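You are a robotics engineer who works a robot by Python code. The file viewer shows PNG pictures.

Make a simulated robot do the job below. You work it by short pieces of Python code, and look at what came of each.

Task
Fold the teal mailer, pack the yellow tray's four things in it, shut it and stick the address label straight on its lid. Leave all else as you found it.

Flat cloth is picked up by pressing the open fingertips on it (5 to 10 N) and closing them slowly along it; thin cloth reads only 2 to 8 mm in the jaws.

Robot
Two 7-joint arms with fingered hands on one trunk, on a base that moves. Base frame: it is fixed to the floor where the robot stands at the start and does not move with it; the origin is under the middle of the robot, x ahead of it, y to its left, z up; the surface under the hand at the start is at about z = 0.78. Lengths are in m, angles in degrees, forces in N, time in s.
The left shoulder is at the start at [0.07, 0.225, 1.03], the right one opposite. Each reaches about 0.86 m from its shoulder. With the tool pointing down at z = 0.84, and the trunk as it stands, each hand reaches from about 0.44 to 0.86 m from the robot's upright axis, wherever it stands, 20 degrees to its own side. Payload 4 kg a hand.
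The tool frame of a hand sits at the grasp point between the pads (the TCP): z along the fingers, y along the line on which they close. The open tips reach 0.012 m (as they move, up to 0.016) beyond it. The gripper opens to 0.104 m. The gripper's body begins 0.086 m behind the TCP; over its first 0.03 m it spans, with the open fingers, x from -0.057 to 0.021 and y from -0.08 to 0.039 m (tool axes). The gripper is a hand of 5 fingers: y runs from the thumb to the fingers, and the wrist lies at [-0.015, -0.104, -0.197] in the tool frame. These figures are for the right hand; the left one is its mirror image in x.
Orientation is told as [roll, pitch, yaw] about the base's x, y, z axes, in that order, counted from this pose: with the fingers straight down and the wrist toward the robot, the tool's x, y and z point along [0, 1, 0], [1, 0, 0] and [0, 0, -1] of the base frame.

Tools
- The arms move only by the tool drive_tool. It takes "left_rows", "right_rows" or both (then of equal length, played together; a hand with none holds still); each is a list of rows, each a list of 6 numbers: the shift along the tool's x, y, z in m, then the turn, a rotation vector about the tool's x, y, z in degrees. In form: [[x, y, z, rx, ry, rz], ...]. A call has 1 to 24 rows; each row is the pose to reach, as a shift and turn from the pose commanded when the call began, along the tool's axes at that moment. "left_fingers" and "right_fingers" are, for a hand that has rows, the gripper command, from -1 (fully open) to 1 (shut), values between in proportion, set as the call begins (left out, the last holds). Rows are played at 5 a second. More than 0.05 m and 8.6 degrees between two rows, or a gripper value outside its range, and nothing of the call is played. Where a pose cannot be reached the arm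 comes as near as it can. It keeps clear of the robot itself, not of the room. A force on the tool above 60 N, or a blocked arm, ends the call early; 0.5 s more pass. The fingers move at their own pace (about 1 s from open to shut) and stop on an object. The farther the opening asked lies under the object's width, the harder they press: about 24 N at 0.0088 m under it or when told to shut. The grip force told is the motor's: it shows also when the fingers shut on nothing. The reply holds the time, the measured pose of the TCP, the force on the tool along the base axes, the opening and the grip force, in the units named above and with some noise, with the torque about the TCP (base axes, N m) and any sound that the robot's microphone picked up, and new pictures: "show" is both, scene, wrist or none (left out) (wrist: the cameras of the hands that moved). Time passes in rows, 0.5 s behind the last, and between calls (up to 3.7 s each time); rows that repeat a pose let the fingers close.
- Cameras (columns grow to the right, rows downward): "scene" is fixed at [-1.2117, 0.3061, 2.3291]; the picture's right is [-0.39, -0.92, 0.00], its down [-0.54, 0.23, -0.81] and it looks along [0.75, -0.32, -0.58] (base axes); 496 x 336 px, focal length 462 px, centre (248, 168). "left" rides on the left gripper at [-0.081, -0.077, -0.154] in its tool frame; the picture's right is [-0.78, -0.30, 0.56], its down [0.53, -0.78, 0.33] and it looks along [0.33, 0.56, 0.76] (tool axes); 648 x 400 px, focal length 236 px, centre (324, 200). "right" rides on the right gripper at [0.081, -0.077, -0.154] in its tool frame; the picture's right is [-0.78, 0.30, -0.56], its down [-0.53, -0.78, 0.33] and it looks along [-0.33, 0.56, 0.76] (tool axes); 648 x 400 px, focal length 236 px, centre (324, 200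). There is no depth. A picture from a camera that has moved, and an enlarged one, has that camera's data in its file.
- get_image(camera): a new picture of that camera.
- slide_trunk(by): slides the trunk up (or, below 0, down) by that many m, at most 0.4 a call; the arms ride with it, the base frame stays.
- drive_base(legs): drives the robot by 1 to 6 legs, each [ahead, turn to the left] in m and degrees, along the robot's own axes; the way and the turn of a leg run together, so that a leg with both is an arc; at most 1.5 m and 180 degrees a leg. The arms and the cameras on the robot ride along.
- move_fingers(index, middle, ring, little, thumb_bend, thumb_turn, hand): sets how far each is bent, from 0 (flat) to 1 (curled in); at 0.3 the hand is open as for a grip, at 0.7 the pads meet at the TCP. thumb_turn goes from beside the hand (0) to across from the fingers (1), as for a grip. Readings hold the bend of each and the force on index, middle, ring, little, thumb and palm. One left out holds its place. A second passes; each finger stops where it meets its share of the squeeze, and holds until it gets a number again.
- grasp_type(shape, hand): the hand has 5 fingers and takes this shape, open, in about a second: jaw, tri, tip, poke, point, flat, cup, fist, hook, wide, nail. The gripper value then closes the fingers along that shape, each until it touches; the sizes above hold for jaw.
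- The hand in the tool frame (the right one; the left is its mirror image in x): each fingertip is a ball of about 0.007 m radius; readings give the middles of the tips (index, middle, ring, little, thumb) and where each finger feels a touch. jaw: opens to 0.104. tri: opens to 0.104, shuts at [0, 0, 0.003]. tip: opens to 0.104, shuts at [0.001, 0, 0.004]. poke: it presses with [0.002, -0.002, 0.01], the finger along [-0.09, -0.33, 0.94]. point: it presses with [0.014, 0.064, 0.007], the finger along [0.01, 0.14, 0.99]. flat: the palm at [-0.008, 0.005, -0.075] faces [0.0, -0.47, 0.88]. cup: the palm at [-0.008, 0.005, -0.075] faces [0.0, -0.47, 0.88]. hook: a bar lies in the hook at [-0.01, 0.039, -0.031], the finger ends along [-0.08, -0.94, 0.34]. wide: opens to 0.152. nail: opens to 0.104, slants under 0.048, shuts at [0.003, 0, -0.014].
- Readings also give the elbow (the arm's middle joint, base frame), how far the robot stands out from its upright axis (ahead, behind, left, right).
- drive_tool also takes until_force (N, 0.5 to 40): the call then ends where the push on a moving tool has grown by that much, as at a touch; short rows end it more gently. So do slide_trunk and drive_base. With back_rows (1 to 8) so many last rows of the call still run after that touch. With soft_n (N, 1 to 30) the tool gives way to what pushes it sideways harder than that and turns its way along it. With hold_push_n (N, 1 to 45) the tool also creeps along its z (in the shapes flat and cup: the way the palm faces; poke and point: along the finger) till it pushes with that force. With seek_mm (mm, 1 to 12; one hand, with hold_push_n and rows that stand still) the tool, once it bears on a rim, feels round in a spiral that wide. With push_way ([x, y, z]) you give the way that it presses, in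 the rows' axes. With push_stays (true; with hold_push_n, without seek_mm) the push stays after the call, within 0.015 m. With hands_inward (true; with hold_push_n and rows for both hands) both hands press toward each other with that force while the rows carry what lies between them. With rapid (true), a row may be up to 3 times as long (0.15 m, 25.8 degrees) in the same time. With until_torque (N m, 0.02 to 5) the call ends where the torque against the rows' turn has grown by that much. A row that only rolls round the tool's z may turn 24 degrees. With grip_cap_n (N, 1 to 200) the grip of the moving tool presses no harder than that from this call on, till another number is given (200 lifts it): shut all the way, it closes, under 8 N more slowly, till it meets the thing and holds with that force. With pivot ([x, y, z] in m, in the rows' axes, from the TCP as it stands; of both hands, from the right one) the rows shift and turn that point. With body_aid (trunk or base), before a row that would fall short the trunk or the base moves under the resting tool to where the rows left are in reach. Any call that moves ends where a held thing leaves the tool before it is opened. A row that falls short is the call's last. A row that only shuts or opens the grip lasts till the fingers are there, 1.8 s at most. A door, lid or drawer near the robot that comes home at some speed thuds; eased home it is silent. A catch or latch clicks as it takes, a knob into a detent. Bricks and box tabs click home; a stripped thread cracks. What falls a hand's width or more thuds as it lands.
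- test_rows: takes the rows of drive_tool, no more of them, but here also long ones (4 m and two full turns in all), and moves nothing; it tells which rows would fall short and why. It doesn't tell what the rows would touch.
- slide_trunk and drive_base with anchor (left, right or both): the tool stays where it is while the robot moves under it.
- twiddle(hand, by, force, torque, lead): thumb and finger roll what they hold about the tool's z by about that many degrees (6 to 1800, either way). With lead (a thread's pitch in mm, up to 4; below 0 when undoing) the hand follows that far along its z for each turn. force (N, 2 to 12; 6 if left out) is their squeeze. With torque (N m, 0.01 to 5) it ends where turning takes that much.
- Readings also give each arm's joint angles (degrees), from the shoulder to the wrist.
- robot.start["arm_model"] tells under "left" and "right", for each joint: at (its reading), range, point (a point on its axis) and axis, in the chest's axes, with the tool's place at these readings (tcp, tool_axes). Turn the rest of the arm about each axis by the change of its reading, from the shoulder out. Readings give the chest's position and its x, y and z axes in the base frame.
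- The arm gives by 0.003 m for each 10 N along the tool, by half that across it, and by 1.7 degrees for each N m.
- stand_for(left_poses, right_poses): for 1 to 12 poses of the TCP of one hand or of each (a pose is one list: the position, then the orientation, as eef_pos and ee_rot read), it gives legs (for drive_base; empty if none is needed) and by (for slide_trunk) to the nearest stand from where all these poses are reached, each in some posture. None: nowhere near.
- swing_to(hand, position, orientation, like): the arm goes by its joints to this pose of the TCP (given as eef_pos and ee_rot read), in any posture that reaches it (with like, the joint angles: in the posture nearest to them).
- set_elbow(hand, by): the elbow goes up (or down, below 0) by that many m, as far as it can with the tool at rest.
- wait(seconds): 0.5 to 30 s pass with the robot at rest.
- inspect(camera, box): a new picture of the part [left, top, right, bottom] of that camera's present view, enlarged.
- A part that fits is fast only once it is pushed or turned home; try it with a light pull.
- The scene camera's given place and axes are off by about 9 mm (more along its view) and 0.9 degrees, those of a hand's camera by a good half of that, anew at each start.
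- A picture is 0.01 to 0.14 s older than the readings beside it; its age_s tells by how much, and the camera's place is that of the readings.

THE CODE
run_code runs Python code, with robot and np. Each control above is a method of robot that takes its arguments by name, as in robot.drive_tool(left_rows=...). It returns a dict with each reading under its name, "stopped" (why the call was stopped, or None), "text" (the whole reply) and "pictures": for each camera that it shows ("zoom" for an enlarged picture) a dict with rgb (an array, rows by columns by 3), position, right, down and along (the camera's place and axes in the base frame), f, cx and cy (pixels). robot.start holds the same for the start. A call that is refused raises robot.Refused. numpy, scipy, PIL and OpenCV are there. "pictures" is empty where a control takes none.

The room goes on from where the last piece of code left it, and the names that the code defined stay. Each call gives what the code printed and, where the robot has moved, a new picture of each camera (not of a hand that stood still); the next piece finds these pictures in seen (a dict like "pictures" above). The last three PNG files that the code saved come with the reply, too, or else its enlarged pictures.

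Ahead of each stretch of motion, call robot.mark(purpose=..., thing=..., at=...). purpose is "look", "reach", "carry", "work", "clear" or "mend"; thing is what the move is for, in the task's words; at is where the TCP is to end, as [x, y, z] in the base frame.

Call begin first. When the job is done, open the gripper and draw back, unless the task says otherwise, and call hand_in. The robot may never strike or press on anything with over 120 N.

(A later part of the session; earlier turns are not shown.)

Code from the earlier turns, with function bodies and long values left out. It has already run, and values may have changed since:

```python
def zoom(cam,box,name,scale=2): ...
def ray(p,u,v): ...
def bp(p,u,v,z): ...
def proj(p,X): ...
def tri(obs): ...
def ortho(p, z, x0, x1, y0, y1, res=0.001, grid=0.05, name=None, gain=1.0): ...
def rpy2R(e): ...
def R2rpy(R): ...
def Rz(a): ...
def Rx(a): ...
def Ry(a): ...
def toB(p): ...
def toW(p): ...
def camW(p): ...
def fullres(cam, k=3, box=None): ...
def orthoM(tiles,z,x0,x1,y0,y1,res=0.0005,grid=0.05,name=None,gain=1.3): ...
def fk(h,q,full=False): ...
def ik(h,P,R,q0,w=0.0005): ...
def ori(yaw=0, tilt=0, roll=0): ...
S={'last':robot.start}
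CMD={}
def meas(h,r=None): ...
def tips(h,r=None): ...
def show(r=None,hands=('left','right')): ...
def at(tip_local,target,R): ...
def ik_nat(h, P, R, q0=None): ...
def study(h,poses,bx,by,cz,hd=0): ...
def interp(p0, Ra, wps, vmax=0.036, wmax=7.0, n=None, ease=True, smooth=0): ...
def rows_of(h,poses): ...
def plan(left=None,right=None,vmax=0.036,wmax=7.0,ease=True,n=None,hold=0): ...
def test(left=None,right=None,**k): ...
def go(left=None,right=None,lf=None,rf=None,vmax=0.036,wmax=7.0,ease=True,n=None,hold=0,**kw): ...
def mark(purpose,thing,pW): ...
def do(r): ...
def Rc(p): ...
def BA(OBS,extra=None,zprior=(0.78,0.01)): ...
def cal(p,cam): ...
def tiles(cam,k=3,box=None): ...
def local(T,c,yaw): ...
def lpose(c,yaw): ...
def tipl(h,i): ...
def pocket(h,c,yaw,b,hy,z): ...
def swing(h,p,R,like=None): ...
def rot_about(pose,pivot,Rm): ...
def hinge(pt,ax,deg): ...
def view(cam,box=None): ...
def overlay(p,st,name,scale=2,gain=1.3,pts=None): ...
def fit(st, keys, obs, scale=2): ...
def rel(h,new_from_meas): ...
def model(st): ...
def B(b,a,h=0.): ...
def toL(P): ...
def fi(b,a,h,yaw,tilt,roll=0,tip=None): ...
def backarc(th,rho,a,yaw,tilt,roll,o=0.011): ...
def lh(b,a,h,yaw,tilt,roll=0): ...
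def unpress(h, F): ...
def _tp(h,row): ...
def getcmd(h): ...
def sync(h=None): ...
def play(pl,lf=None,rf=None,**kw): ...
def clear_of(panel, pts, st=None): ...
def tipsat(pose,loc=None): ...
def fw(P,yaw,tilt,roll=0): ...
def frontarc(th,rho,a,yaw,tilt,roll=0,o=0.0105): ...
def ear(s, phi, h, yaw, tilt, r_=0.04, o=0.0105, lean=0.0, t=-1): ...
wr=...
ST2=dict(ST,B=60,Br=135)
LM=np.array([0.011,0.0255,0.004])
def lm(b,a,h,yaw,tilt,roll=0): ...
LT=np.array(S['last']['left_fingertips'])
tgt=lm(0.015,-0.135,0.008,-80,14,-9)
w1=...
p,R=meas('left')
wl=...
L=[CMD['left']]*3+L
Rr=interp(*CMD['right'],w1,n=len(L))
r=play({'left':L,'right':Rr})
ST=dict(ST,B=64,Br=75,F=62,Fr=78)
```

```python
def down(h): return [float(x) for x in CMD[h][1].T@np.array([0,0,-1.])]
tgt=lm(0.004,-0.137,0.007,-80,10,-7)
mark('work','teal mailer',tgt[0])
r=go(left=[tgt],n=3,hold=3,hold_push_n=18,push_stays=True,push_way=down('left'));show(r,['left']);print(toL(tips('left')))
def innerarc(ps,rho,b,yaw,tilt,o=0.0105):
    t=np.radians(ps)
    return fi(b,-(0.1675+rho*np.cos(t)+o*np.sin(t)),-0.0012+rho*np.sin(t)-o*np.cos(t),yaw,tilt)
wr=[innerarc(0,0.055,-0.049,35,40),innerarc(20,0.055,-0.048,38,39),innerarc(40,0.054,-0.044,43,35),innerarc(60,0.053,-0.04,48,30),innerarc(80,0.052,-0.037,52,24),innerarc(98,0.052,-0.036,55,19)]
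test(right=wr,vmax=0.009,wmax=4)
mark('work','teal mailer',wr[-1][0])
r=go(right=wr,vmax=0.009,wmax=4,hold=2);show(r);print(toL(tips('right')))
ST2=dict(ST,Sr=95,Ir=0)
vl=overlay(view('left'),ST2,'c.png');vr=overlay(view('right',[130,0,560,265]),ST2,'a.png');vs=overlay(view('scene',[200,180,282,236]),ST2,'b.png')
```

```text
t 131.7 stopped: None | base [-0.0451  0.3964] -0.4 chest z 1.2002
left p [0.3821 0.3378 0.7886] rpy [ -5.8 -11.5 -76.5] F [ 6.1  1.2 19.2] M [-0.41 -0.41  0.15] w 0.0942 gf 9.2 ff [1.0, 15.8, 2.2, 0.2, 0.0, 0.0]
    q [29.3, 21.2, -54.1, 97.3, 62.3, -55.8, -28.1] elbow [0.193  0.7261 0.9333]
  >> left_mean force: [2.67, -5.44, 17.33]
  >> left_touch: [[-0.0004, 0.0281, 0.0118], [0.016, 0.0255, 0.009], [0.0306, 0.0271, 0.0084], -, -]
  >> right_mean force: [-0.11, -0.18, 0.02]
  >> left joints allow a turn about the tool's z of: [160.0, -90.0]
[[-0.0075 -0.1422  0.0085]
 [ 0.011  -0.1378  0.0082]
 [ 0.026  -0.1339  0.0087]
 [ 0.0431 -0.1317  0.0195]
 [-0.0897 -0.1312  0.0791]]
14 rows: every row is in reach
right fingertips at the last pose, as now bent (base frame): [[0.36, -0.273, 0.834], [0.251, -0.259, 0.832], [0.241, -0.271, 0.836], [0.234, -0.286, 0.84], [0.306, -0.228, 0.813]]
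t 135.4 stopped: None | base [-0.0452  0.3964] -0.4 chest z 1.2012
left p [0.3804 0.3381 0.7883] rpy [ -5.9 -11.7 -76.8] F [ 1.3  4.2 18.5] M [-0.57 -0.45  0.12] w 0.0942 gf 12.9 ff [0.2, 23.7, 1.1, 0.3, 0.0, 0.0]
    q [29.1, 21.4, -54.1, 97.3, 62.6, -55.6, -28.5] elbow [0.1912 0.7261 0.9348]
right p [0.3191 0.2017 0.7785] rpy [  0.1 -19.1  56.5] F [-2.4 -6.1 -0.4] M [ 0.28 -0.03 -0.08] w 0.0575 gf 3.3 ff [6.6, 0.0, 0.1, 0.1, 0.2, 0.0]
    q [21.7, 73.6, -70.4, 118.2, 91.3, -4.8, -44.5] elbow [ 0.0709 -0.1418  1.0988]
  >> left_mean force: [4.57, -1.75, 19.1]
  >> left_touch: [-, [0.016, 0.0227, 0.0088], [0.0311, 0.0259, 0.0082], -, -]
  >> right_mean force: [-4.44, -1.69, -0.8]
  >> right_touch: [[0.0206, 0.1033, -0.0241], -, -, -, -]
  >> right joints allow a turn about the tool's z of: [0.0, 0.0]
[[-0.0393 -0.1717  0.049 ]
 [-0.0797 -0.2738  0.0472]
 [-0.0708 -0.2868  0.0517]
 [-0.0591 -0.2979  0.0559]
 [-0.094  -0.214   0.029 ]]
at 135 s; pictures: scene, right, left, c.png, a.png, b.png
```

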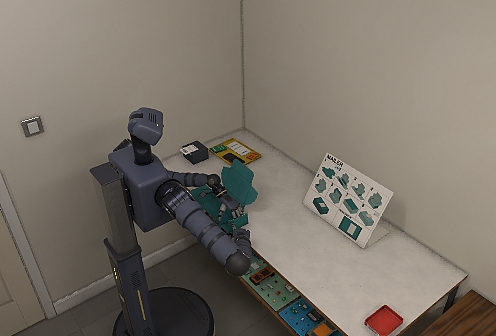

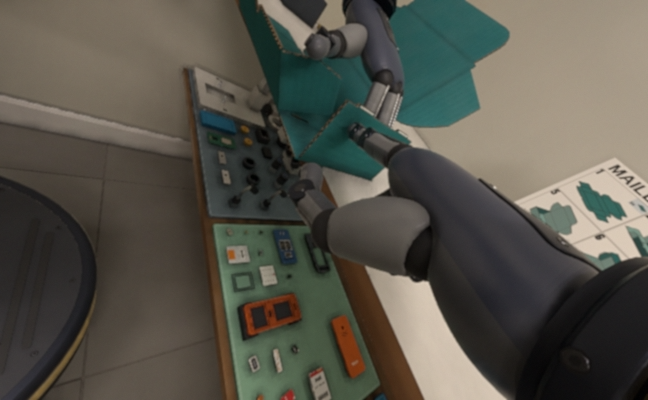

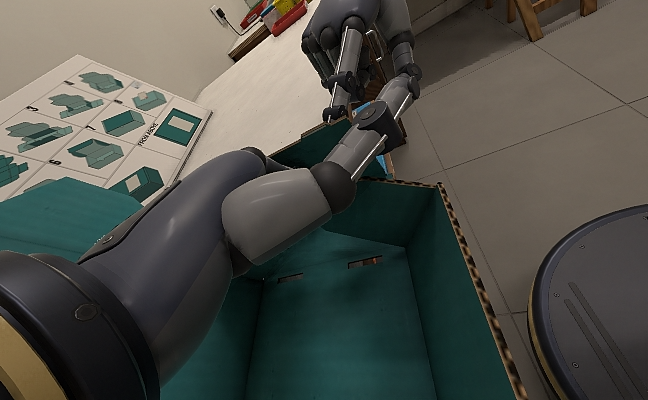

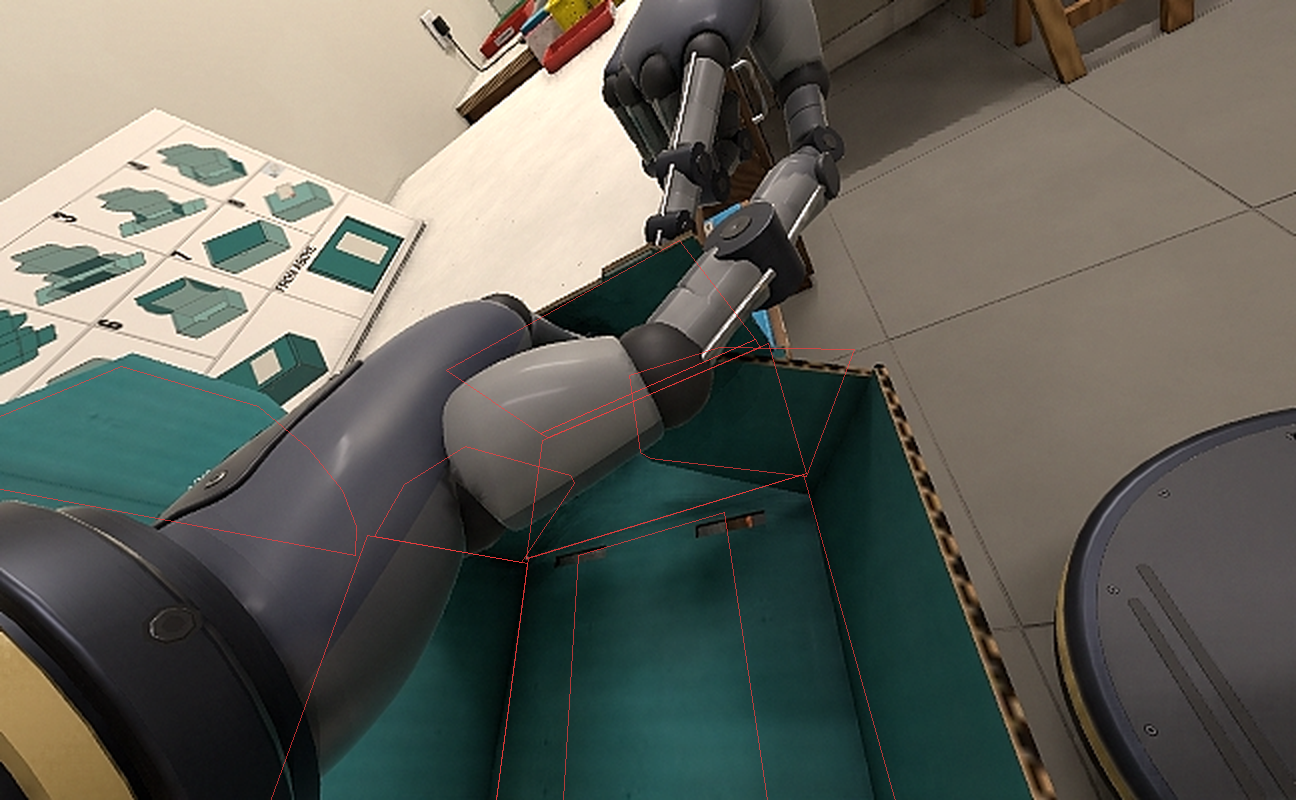

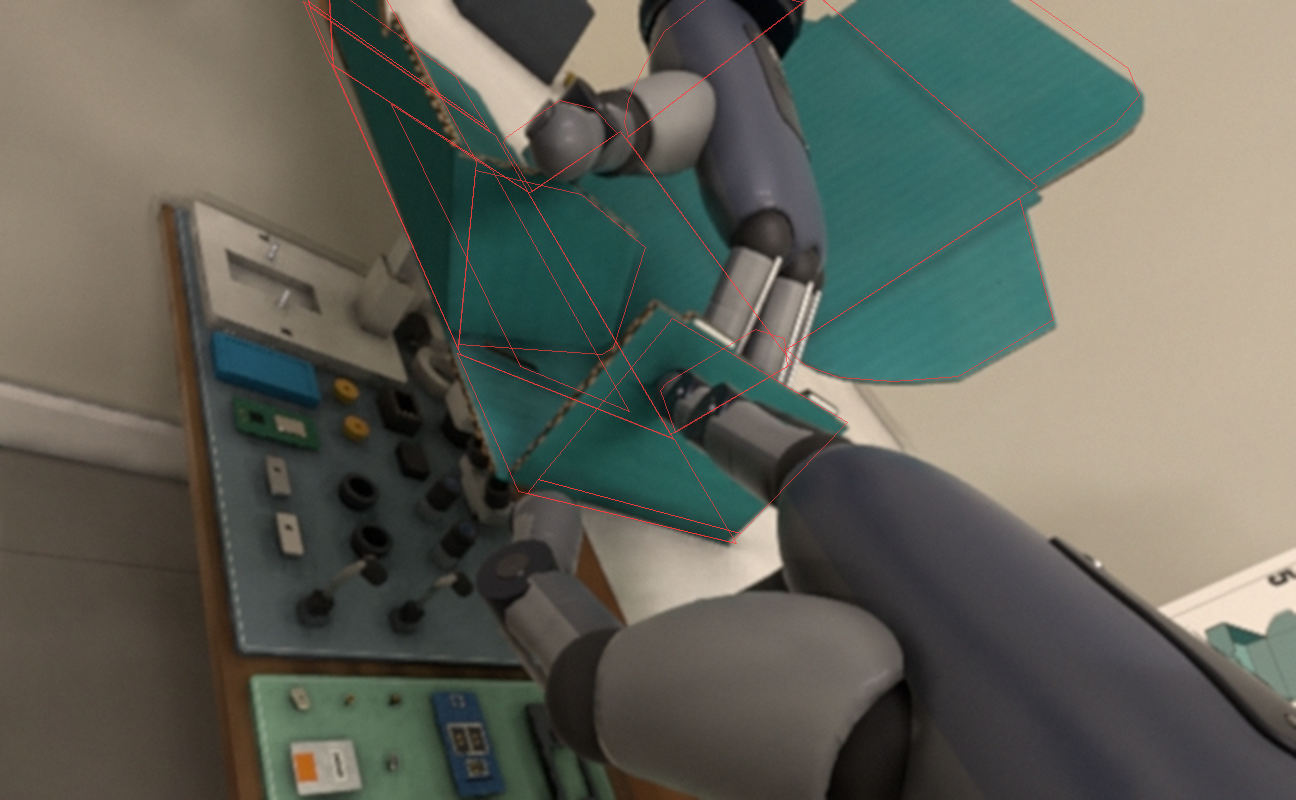

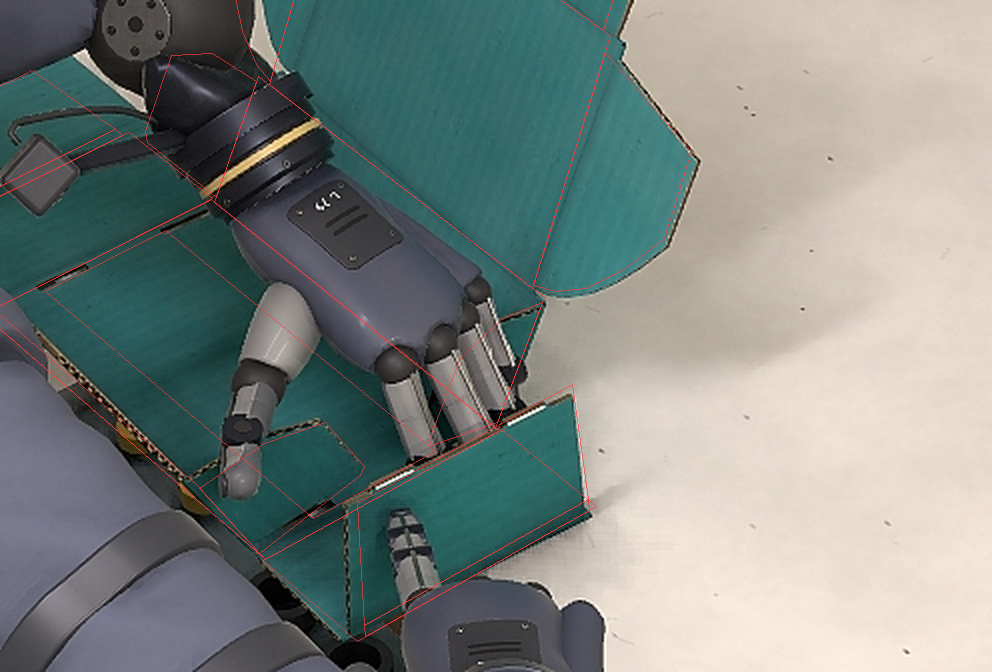

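```python
from PIL import Image
vs={c:view(c) for c in ['scene','left','right']}
st=dict(ST); st['Sr']=95
overlay(vs['left'],st,'/tmp/l.png'); overlay(vs['right'],st,'/tmp/r.png'); overlay(vs['scene'],st,'/tmp/s.png')
```

```text
at 135 s; pictures: l.png, r.png, s.png
```

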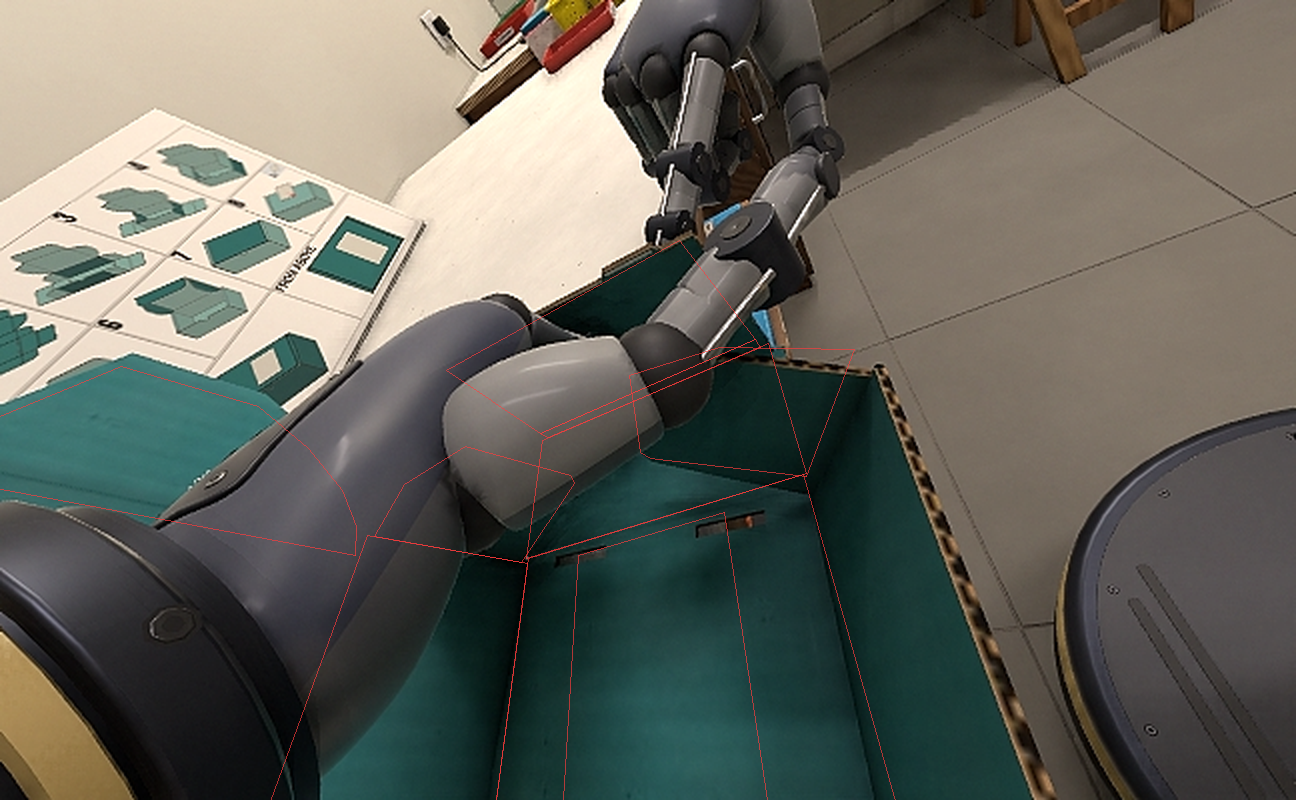

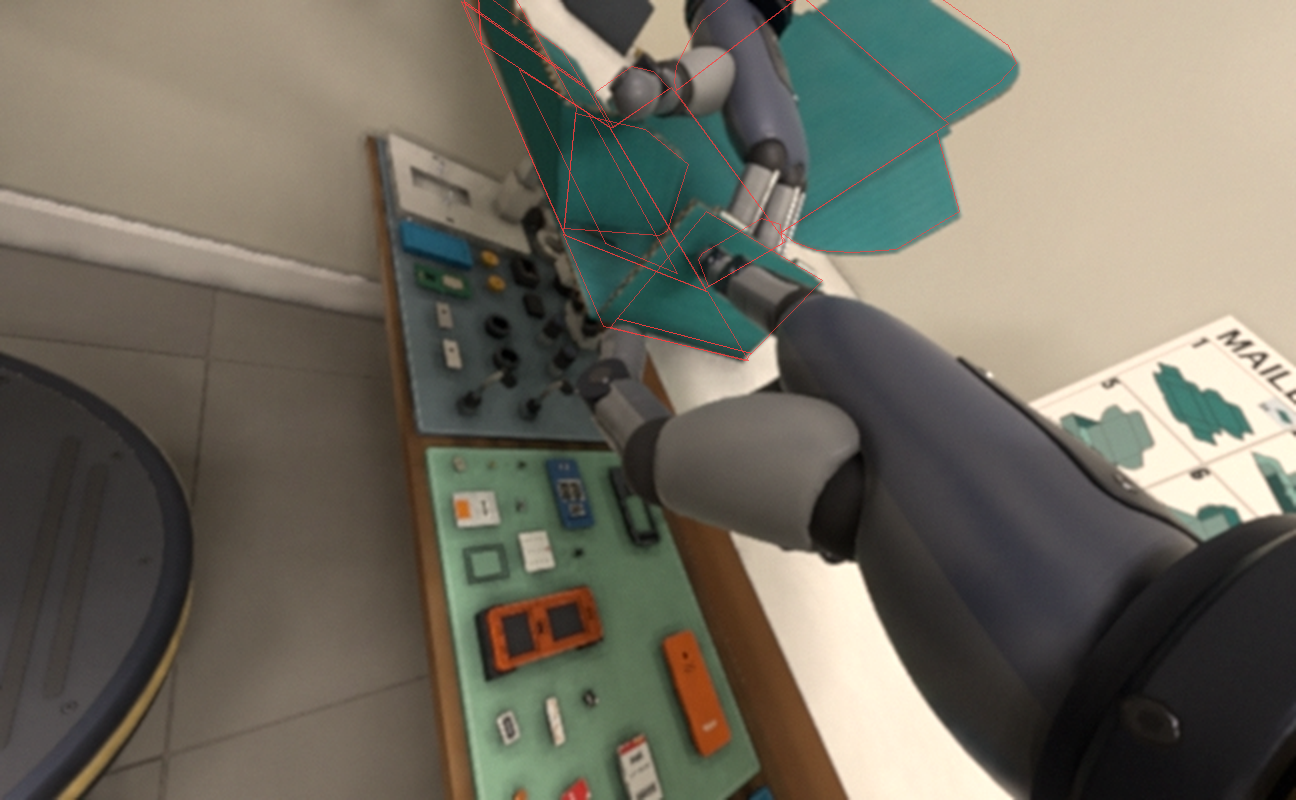

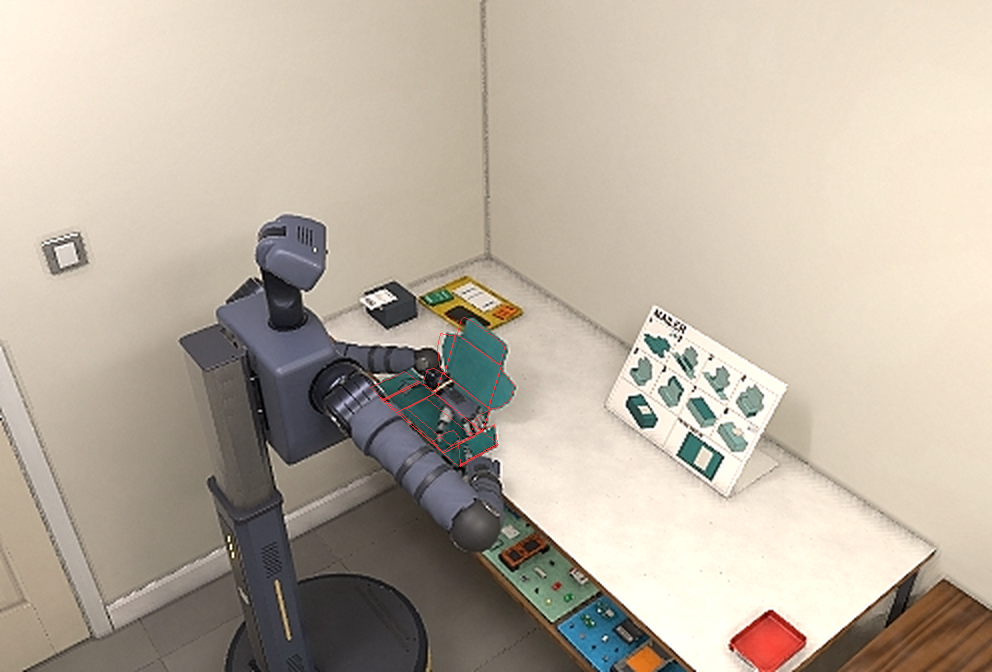

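```python
st=dict(ST); st['Sr']=95
obs=[(vs['left'],'slots',0,730,523),(vs['left'],'slots',1,580,557),(vs['left'],'F',0,808,492),(vs['left'],'F',1,877,367),(vs['left'],'B',0,527,563)]
s2=fit(st,['x','y','yaw','F'],obs)
s2=fit(st,['x','y','yaw','F','tilt'],obs)
z=view('left',[200,100,500,340]); overlay(z,s2,'/tmp/l.png')
z2=view('right',[220,0,520,200]); overlay(z2,s2,'/tmp/r.png')
z3=view('scene',[180,150,280,250]); overlay(z3,s2,'/tmp/s.png')
```

```text
{'x': 0.3892, 'y': 0.4546, 'tilt': 0, 'B': 64, 'L': 4.3, 'yaw': -1.0, 'roll': 0, 'Or': 0, 'Br': 75, 'Wr': -10.1, 'F': 60.4, 'Fr': 78, 'Sr': 95} res [-3.5  0.5 -0.8  0.   2.3  3.8 -0.1 -3.   1.3 -0.9]
{'x': 0.3891, 'y': 0.4547, 'tilt': 0.2, 'B': 64, 'L': 4.3, 'yaw': -1.0, 'roll': 0, 'Or': 0, 'Br': 75, 'Wr': -10.1, 'F': 60.7, 'Fr': 78, 'Sr': 95} res [-3.3  0.4 -1.1 -0.   2.5  3.8 -0.1 -3.   0.8 -0.9]
at 135 s; pictures: l.png, r.png, s.png
```

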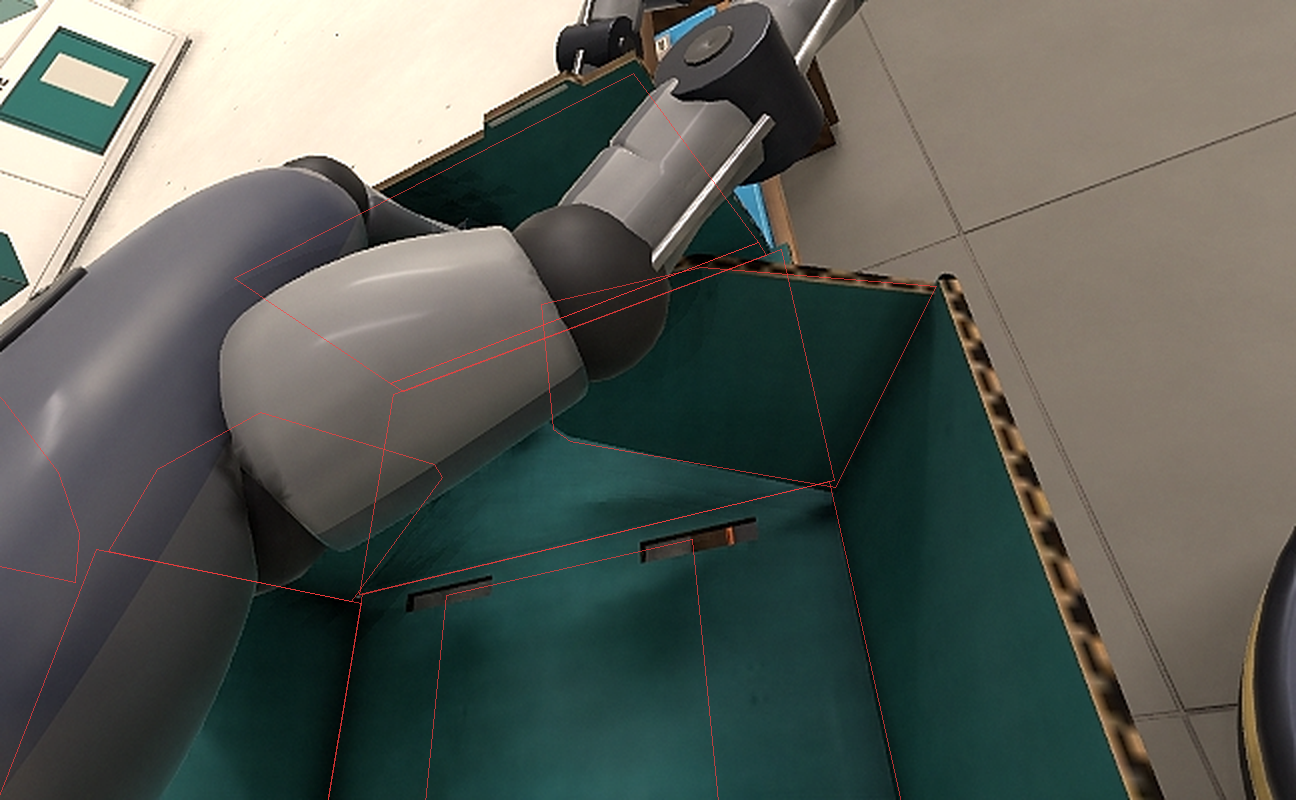

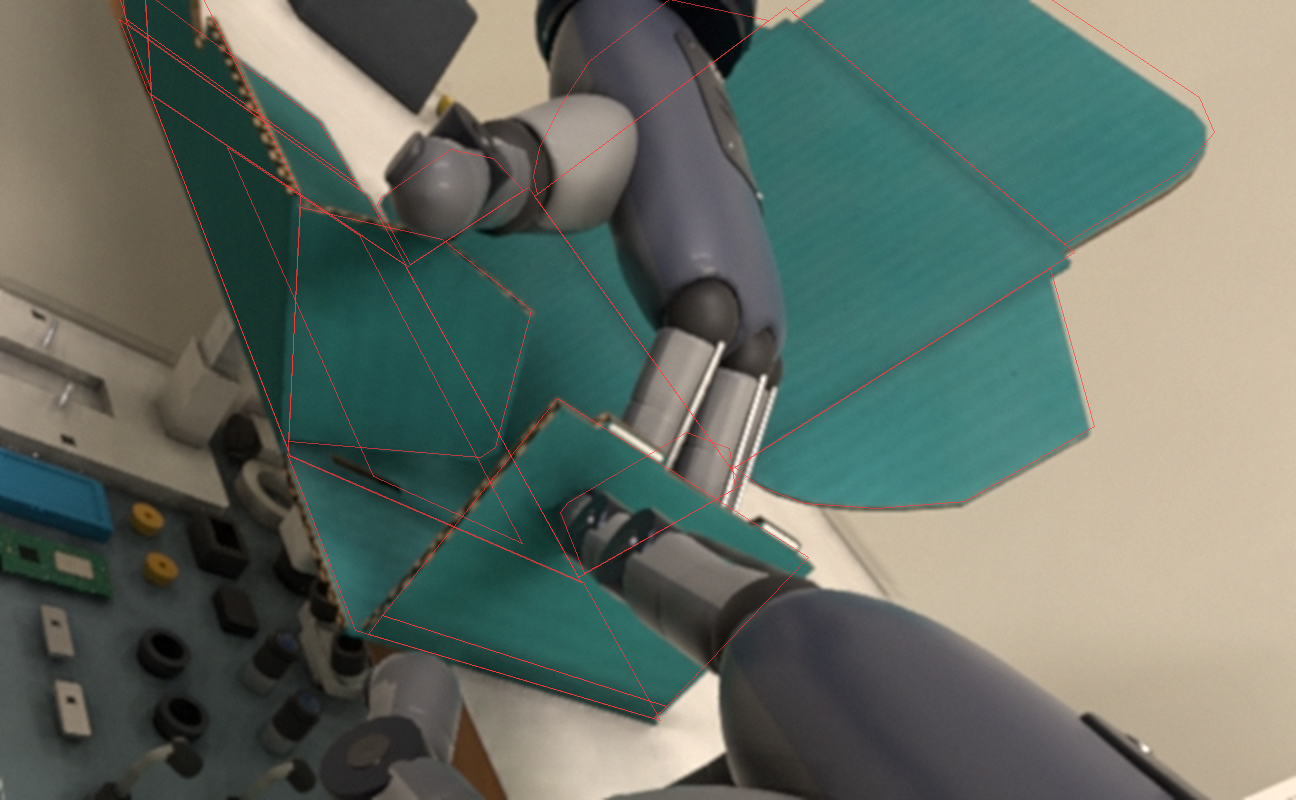

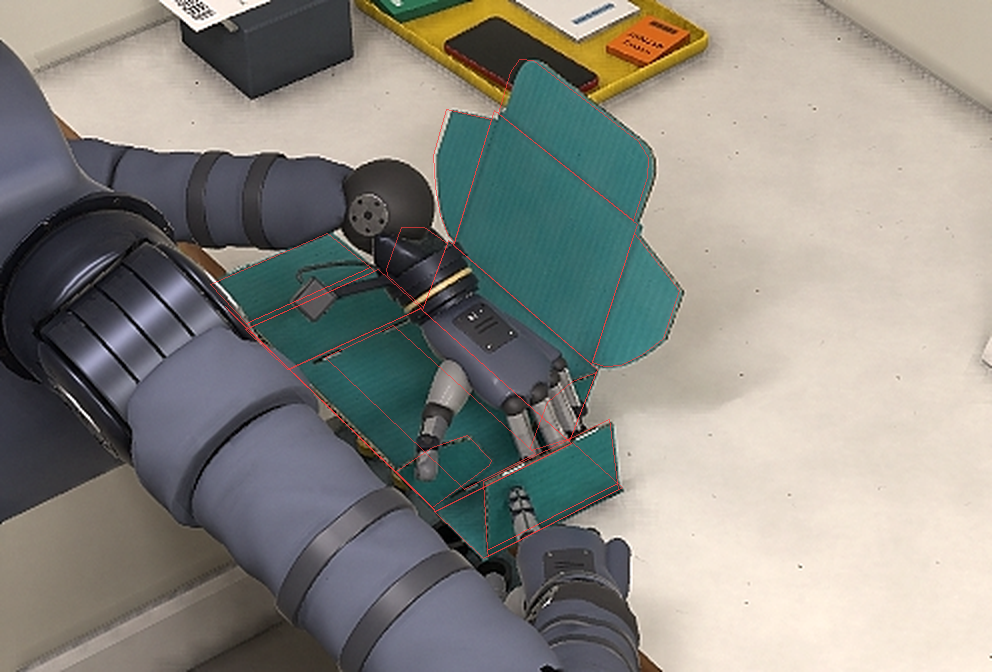

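```python
ST.update({k:s2[k] for k in ['x','y','yaw','F']}); ST['Sr']=95
z=view('right',[285,120,345,160]); overlay(z,None,'/tmp/r.png',gain=1.8)
z=view('right',[340,135,400,175]); overlay(z,None,'/tmp/r2.png',gain=1.8)
z=view('left',[330,105,390,145]); overlay(z,None,'/tmp/l.png',gain=1.8)
```

```text
at 135 s; pictures: r.png, r2.png, l.png
```

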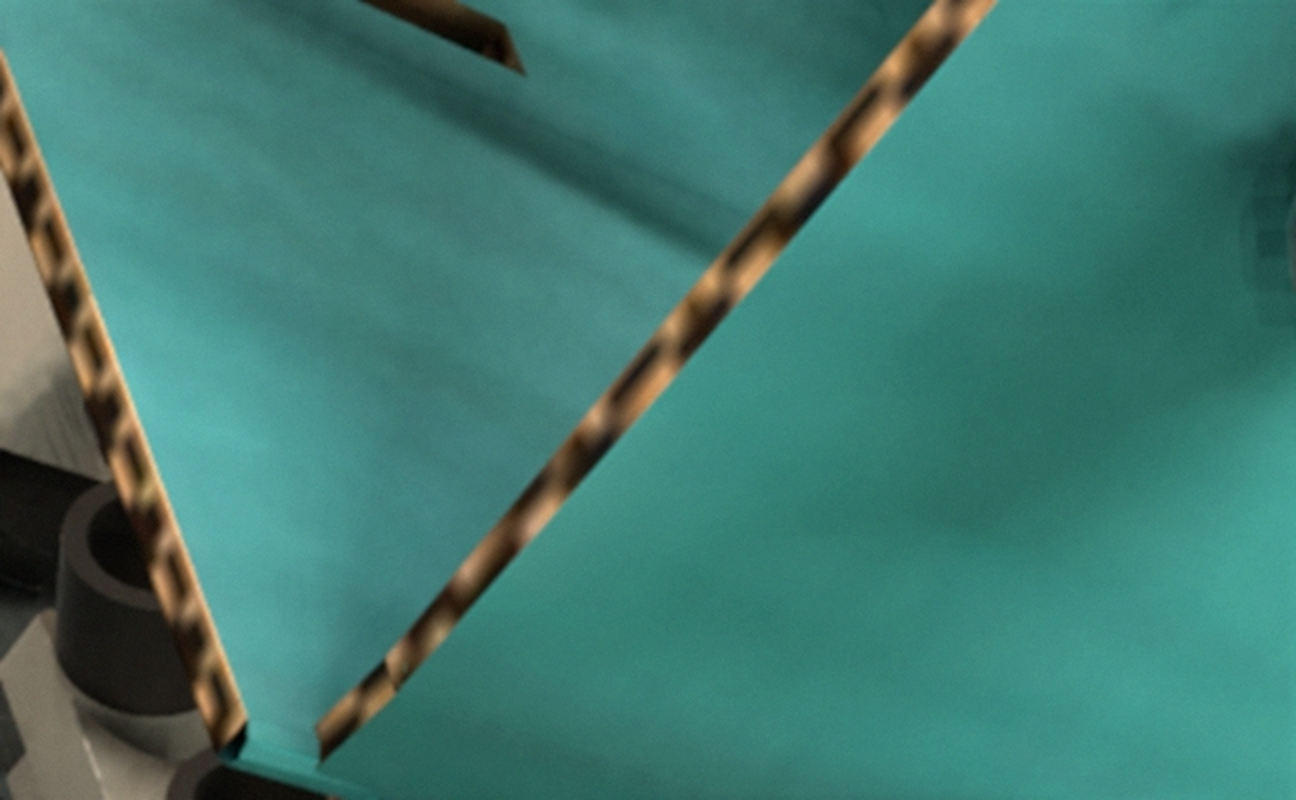

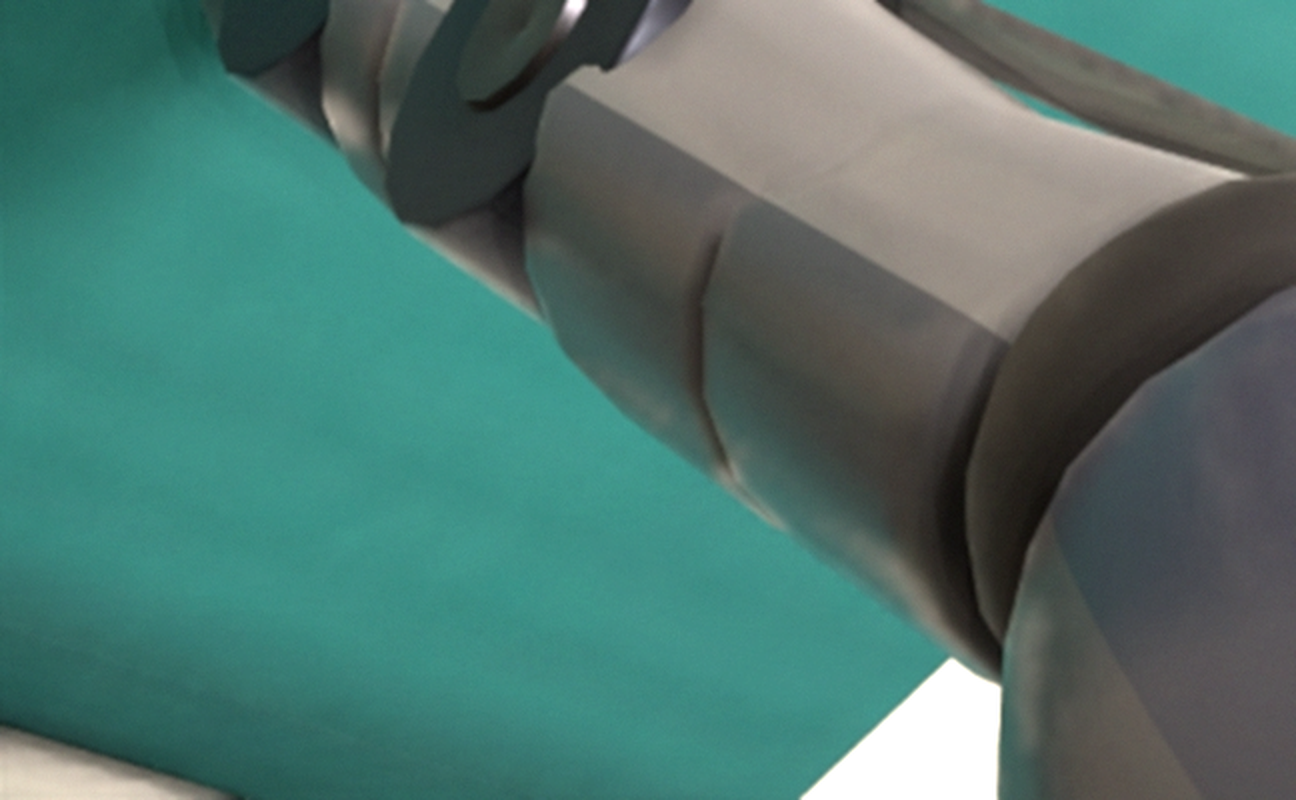

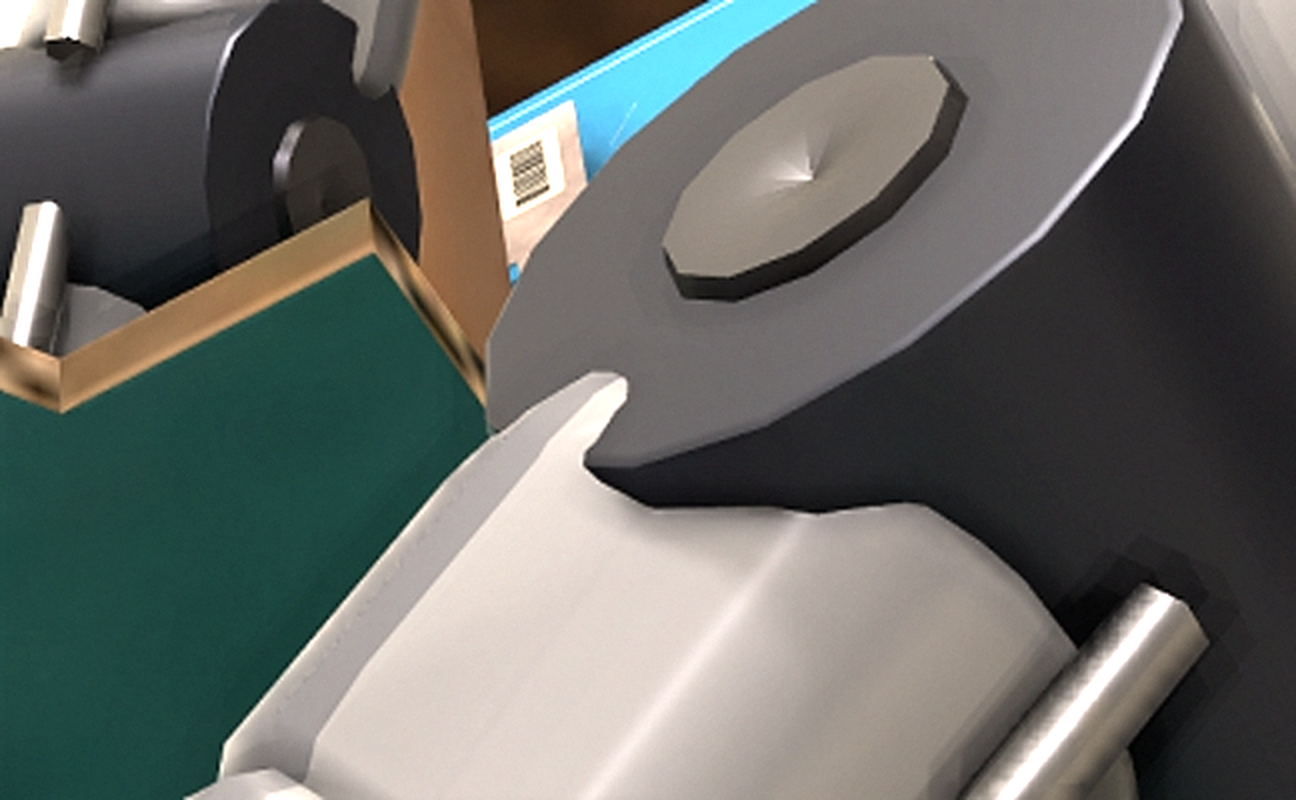

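```python
z=view('right',[285,120,345,160])
print(toL(z['position']))
for s_,i_ in [(95,0),(80,15),(65,30),(47,48),(20,75)]:
    st=dict(ST);st['Sr']=s_;st['Ir']=i_
    P=model(st)[0]
    print(s_,i_,np.round(proj(z,[P['Or'][1],P['Sr'][0],P['Sr'][1],P['Ir'][1]])*2).tolist())
```

```text
[-0.194  -0.3102  0.1107]
95 0 [[285.0, 751.0], [352.0, 771.0], [421.0, 678.0], [1303.0, -407.0]]
80 15 [[285.0, 751.0], [352.0, 771.0], [430.0, 703.0], [1316.0, -382.0]]
65 30 [[285.0, 751.0], [352.0, 771.0], [434.0, 734.0], [1323.0, -350.0]]
47 48 [[285.0, 751.0], [352.0, 771.0], [431.0, 773.0], [1320.0, -305.0]]
20 75 [[285.0, 751.0], [352.0, 771.0], [412.0, 831.0], [1295.0, -236.0]]
at 135 s; pictures: 565_zoom.png
```

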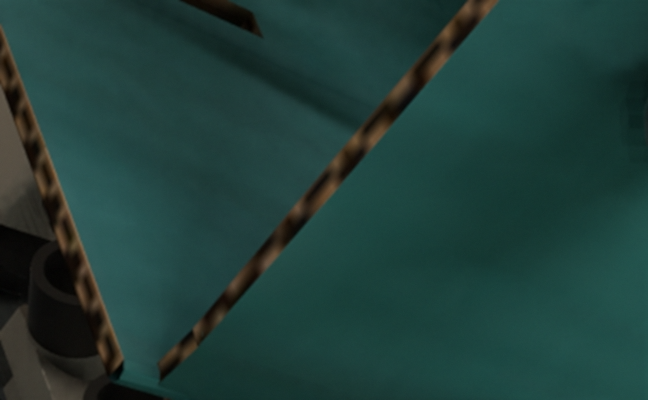

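```python
sync()
print(toL(tips('right')[0]), toL(tips('left')))
print(toL(CMD['left'][0]),R2rpy(CMD['left'][1]), toL(CMD['right'][0]),R2rpy(CMD['right'][1]))
def outerarc(th,rho,b,yaw,tilt,o=0.0105):
    t=np.radians(th)
    return fi(b,-(0.103+rho*np.cos(t)+o*np.sin(t)),-0.0012+rho*np.sin(t)-o*np.cos(t),yaw,tilt)
Rw=[fi(-0.062,-0.205,0.047,53,-8),fi(-0.082,-0.205,0.03,47,8),fi(-0.084,-0.18,-0.005,40,28),fi(-0.078,-0.16,-0.018,35,40)]
test(right=Rw)
pL,RL=CMD['left']
Lw=[(pL+[0,0,0.10],RL)]
study('right',[('a',*Rw[0]),('b',*Rw[-1]),('o0',*outerarc(0,0.052,-0.052,35,40)),('o45',*outerarc(45,0.052,-0.048,45,25)),('o88',*outerarc(88,0.05,-0.04,58,5)),('jaw',B(0,-0.1,0.04),ori(89,0,0)),('jaw2',B(0,-0.17,0.11),ori(89,10,0))],-0.045,0.396,1.20)
study('left',[('h',*lh(0.011,0.025,0.0079,-5,-2)),('str',B(0,0.145,0.03),ori(-1,0,0))],-0.045,0.396,1.20)
```

```text
[-0.0352 -0.1761  0.049 ] [[-0.0067 -0.143   0.0074]
 [ 0.0098 -0.1392  0.01  ]
 [ 0.0263 -0.135   0.0084]
 [ 0.0423 -0.1328  0.0188]
 [-0.0894 -0.1372  0.079 ]]
[-0.0097 -0.1154 -0.0054] [ -7.0978  -9.9148 -76.8796] [-0.0661 -0.2514 -0.0025] [  0.0154 -18.9996  56.899 ]
13 rows: every row is in reach
right fingertips at the last pose, as now bent (base frame): [[0.368, -0.222, 0.763], [0.275, -0.174, 0.723], [0.26, -0.181, 0.726], [0.247, -0.191, 0.728], [0.34, -0.169, 0.721]]
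a        [ 17.  76. -53. 135.  51. -47.   7.] err 0.000 0.0 elbow [ 0.06 -0.15  1.11] wrist [0.24 0.1  1.03]
b        [ -7.  52. -66. 100.  70.  38. -40.] err 0.000 0.0 elbow [ 0.   -0.08  0.98] wrist [0.1  0.13 0.77]
o0       [ -6.  51. -63. 100.  71.  34. -40.] err 0.000 0.0 elbow [ 0.01 -0.07  0.98] wrist [0.13 0.13 0.77]
o45      [ -8.  61. -50. 120. -40. -11.  76.] err 0.000 0.0 elbow [ 0.01 -0.11  1.03] wrist [0.17 0.11 0.88]
o88      [ 15.  61. -53. 129.  44. -42.   3.] err 0.000 0.0 elbow [ 0.08 -0.11  1.03] wrist [0.25 0.15 0.99]
jaw      [ 49.  37. -70. 104.  77. -59. -33.] err 0.000 0.0 elbow [ 0.24 -0.01  1.02] wrist [0.4  0.25 1.02]
jaw2     [ 43.  51. -54. 111.  95. -61. -47.] err 0.000 0.0 elbow [ 0.18 -0.08  1.05] wrist [0.4  0.15 1.07]
h        [ 37.  39. -74. 123.  13. -82.  72.] err 0.000 0.0 elbow [0.19 0.81 0.99] wrist [0.28 0.51 1.  ]
str      [ 31.  56. -63. 126.  17. -72.  69.] err 0.000 0.0 elbow [0.14 0.89 1.04] wrist [0.29 0.62 1.01]
at 135 s; pictures: scene
```

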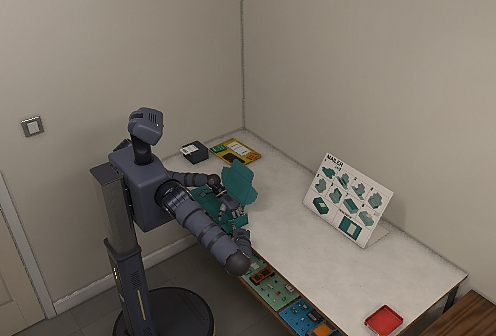

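```python
Rr=interp(*CMD['right'],Rw)
n=len(Rr)
pL,RL=CMD['left']
Rup=ori(-70,-6,0)
Ll=[(pL,RL)]*5+interp(pL,RL,[(pL+[0,0,0.03],RL),(B(-0.008,-0.112,0.085),ori(-76,-8,-3)),(B(-0.01,-0.085,0.11),ori(-66,-6,0))],n=n-5)
mark('reach','teal mailer: right outer side wall',Rw[-1][0])
r=play({'left':Ll,'right':Rr});show()
```

```text
t 138.5 stopped: None | base [-0.0451  0.3964] -0.4 chest z 1.2012
left p [0.3779 0.3708 0.893 ] rpy [  0.3   6.  -65.8] F [ 0.4  0.2 -0.1] M [-0.02  0.04  0.02] w 0.0942 gf 0.1 ff [0.0, 0.0, 0.0, 0.1, 0.0, 0.1]
    q [42.9, 19.9, -56.2, 113.8, 48.4, -84.9, 4.9] elbow [0.2503 0.7169 0.9771]
right p [0.2663 0.2544 0.6844] rpy [  0.3 -40.1  33.9] F [-0.1  0.  -0.1] M [ 0.04 -0.03 -0.02] w 0.0609 gf 0.0 ff [0.0, 0.0, 0.0, 0.0, 0.0, 0.0]
    q [-37.0, 20.4, -11.0, 100.0, -37.5, 24.2, 41.5] elbow [-0.1461  0.0599  0.9387]
  >> left joints allow a turn about the tool's z of: [190.0, -60.0]
  >> right joints allow a turn about the tool's z of: [50.0, -200.0]
at 138 s; pictures: scene, right, left
```

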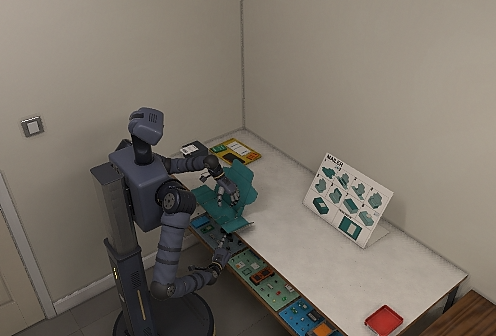

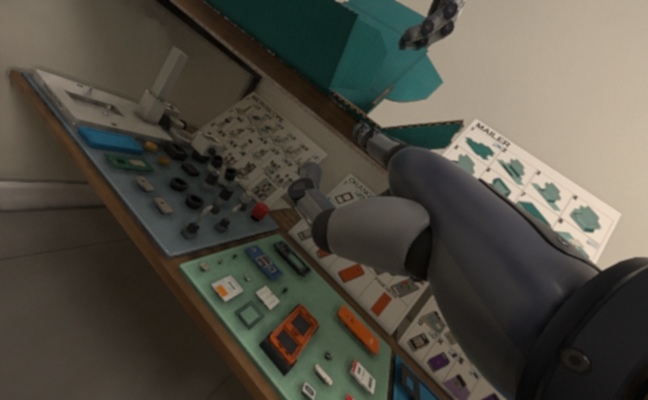

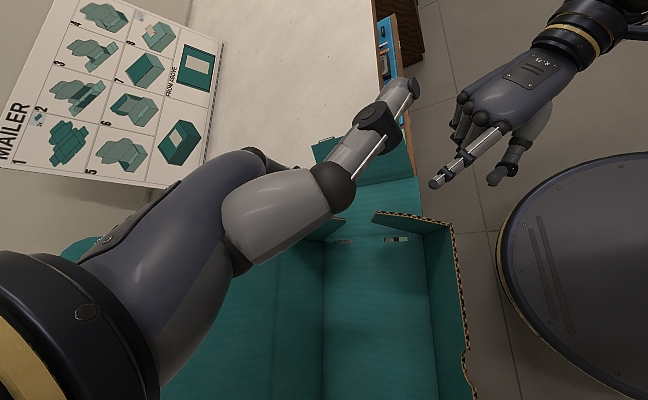

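```python
st=dict(ST);st['Sr']=52
zl=view('left',[260,100,520,300]); overlay(zl,st,'/tmp/l.png',gain=1.5)
zr=view('right',[280,0,520,180]); overlay(zr,st,'/tmp/r.png',gain=1.6)
zs=view('scene',[180,160,280,260]); overlay(zs,st,'/tmp/s.png')
```

```text
at 138 s; pictures: l.png, r.png, s.png
```

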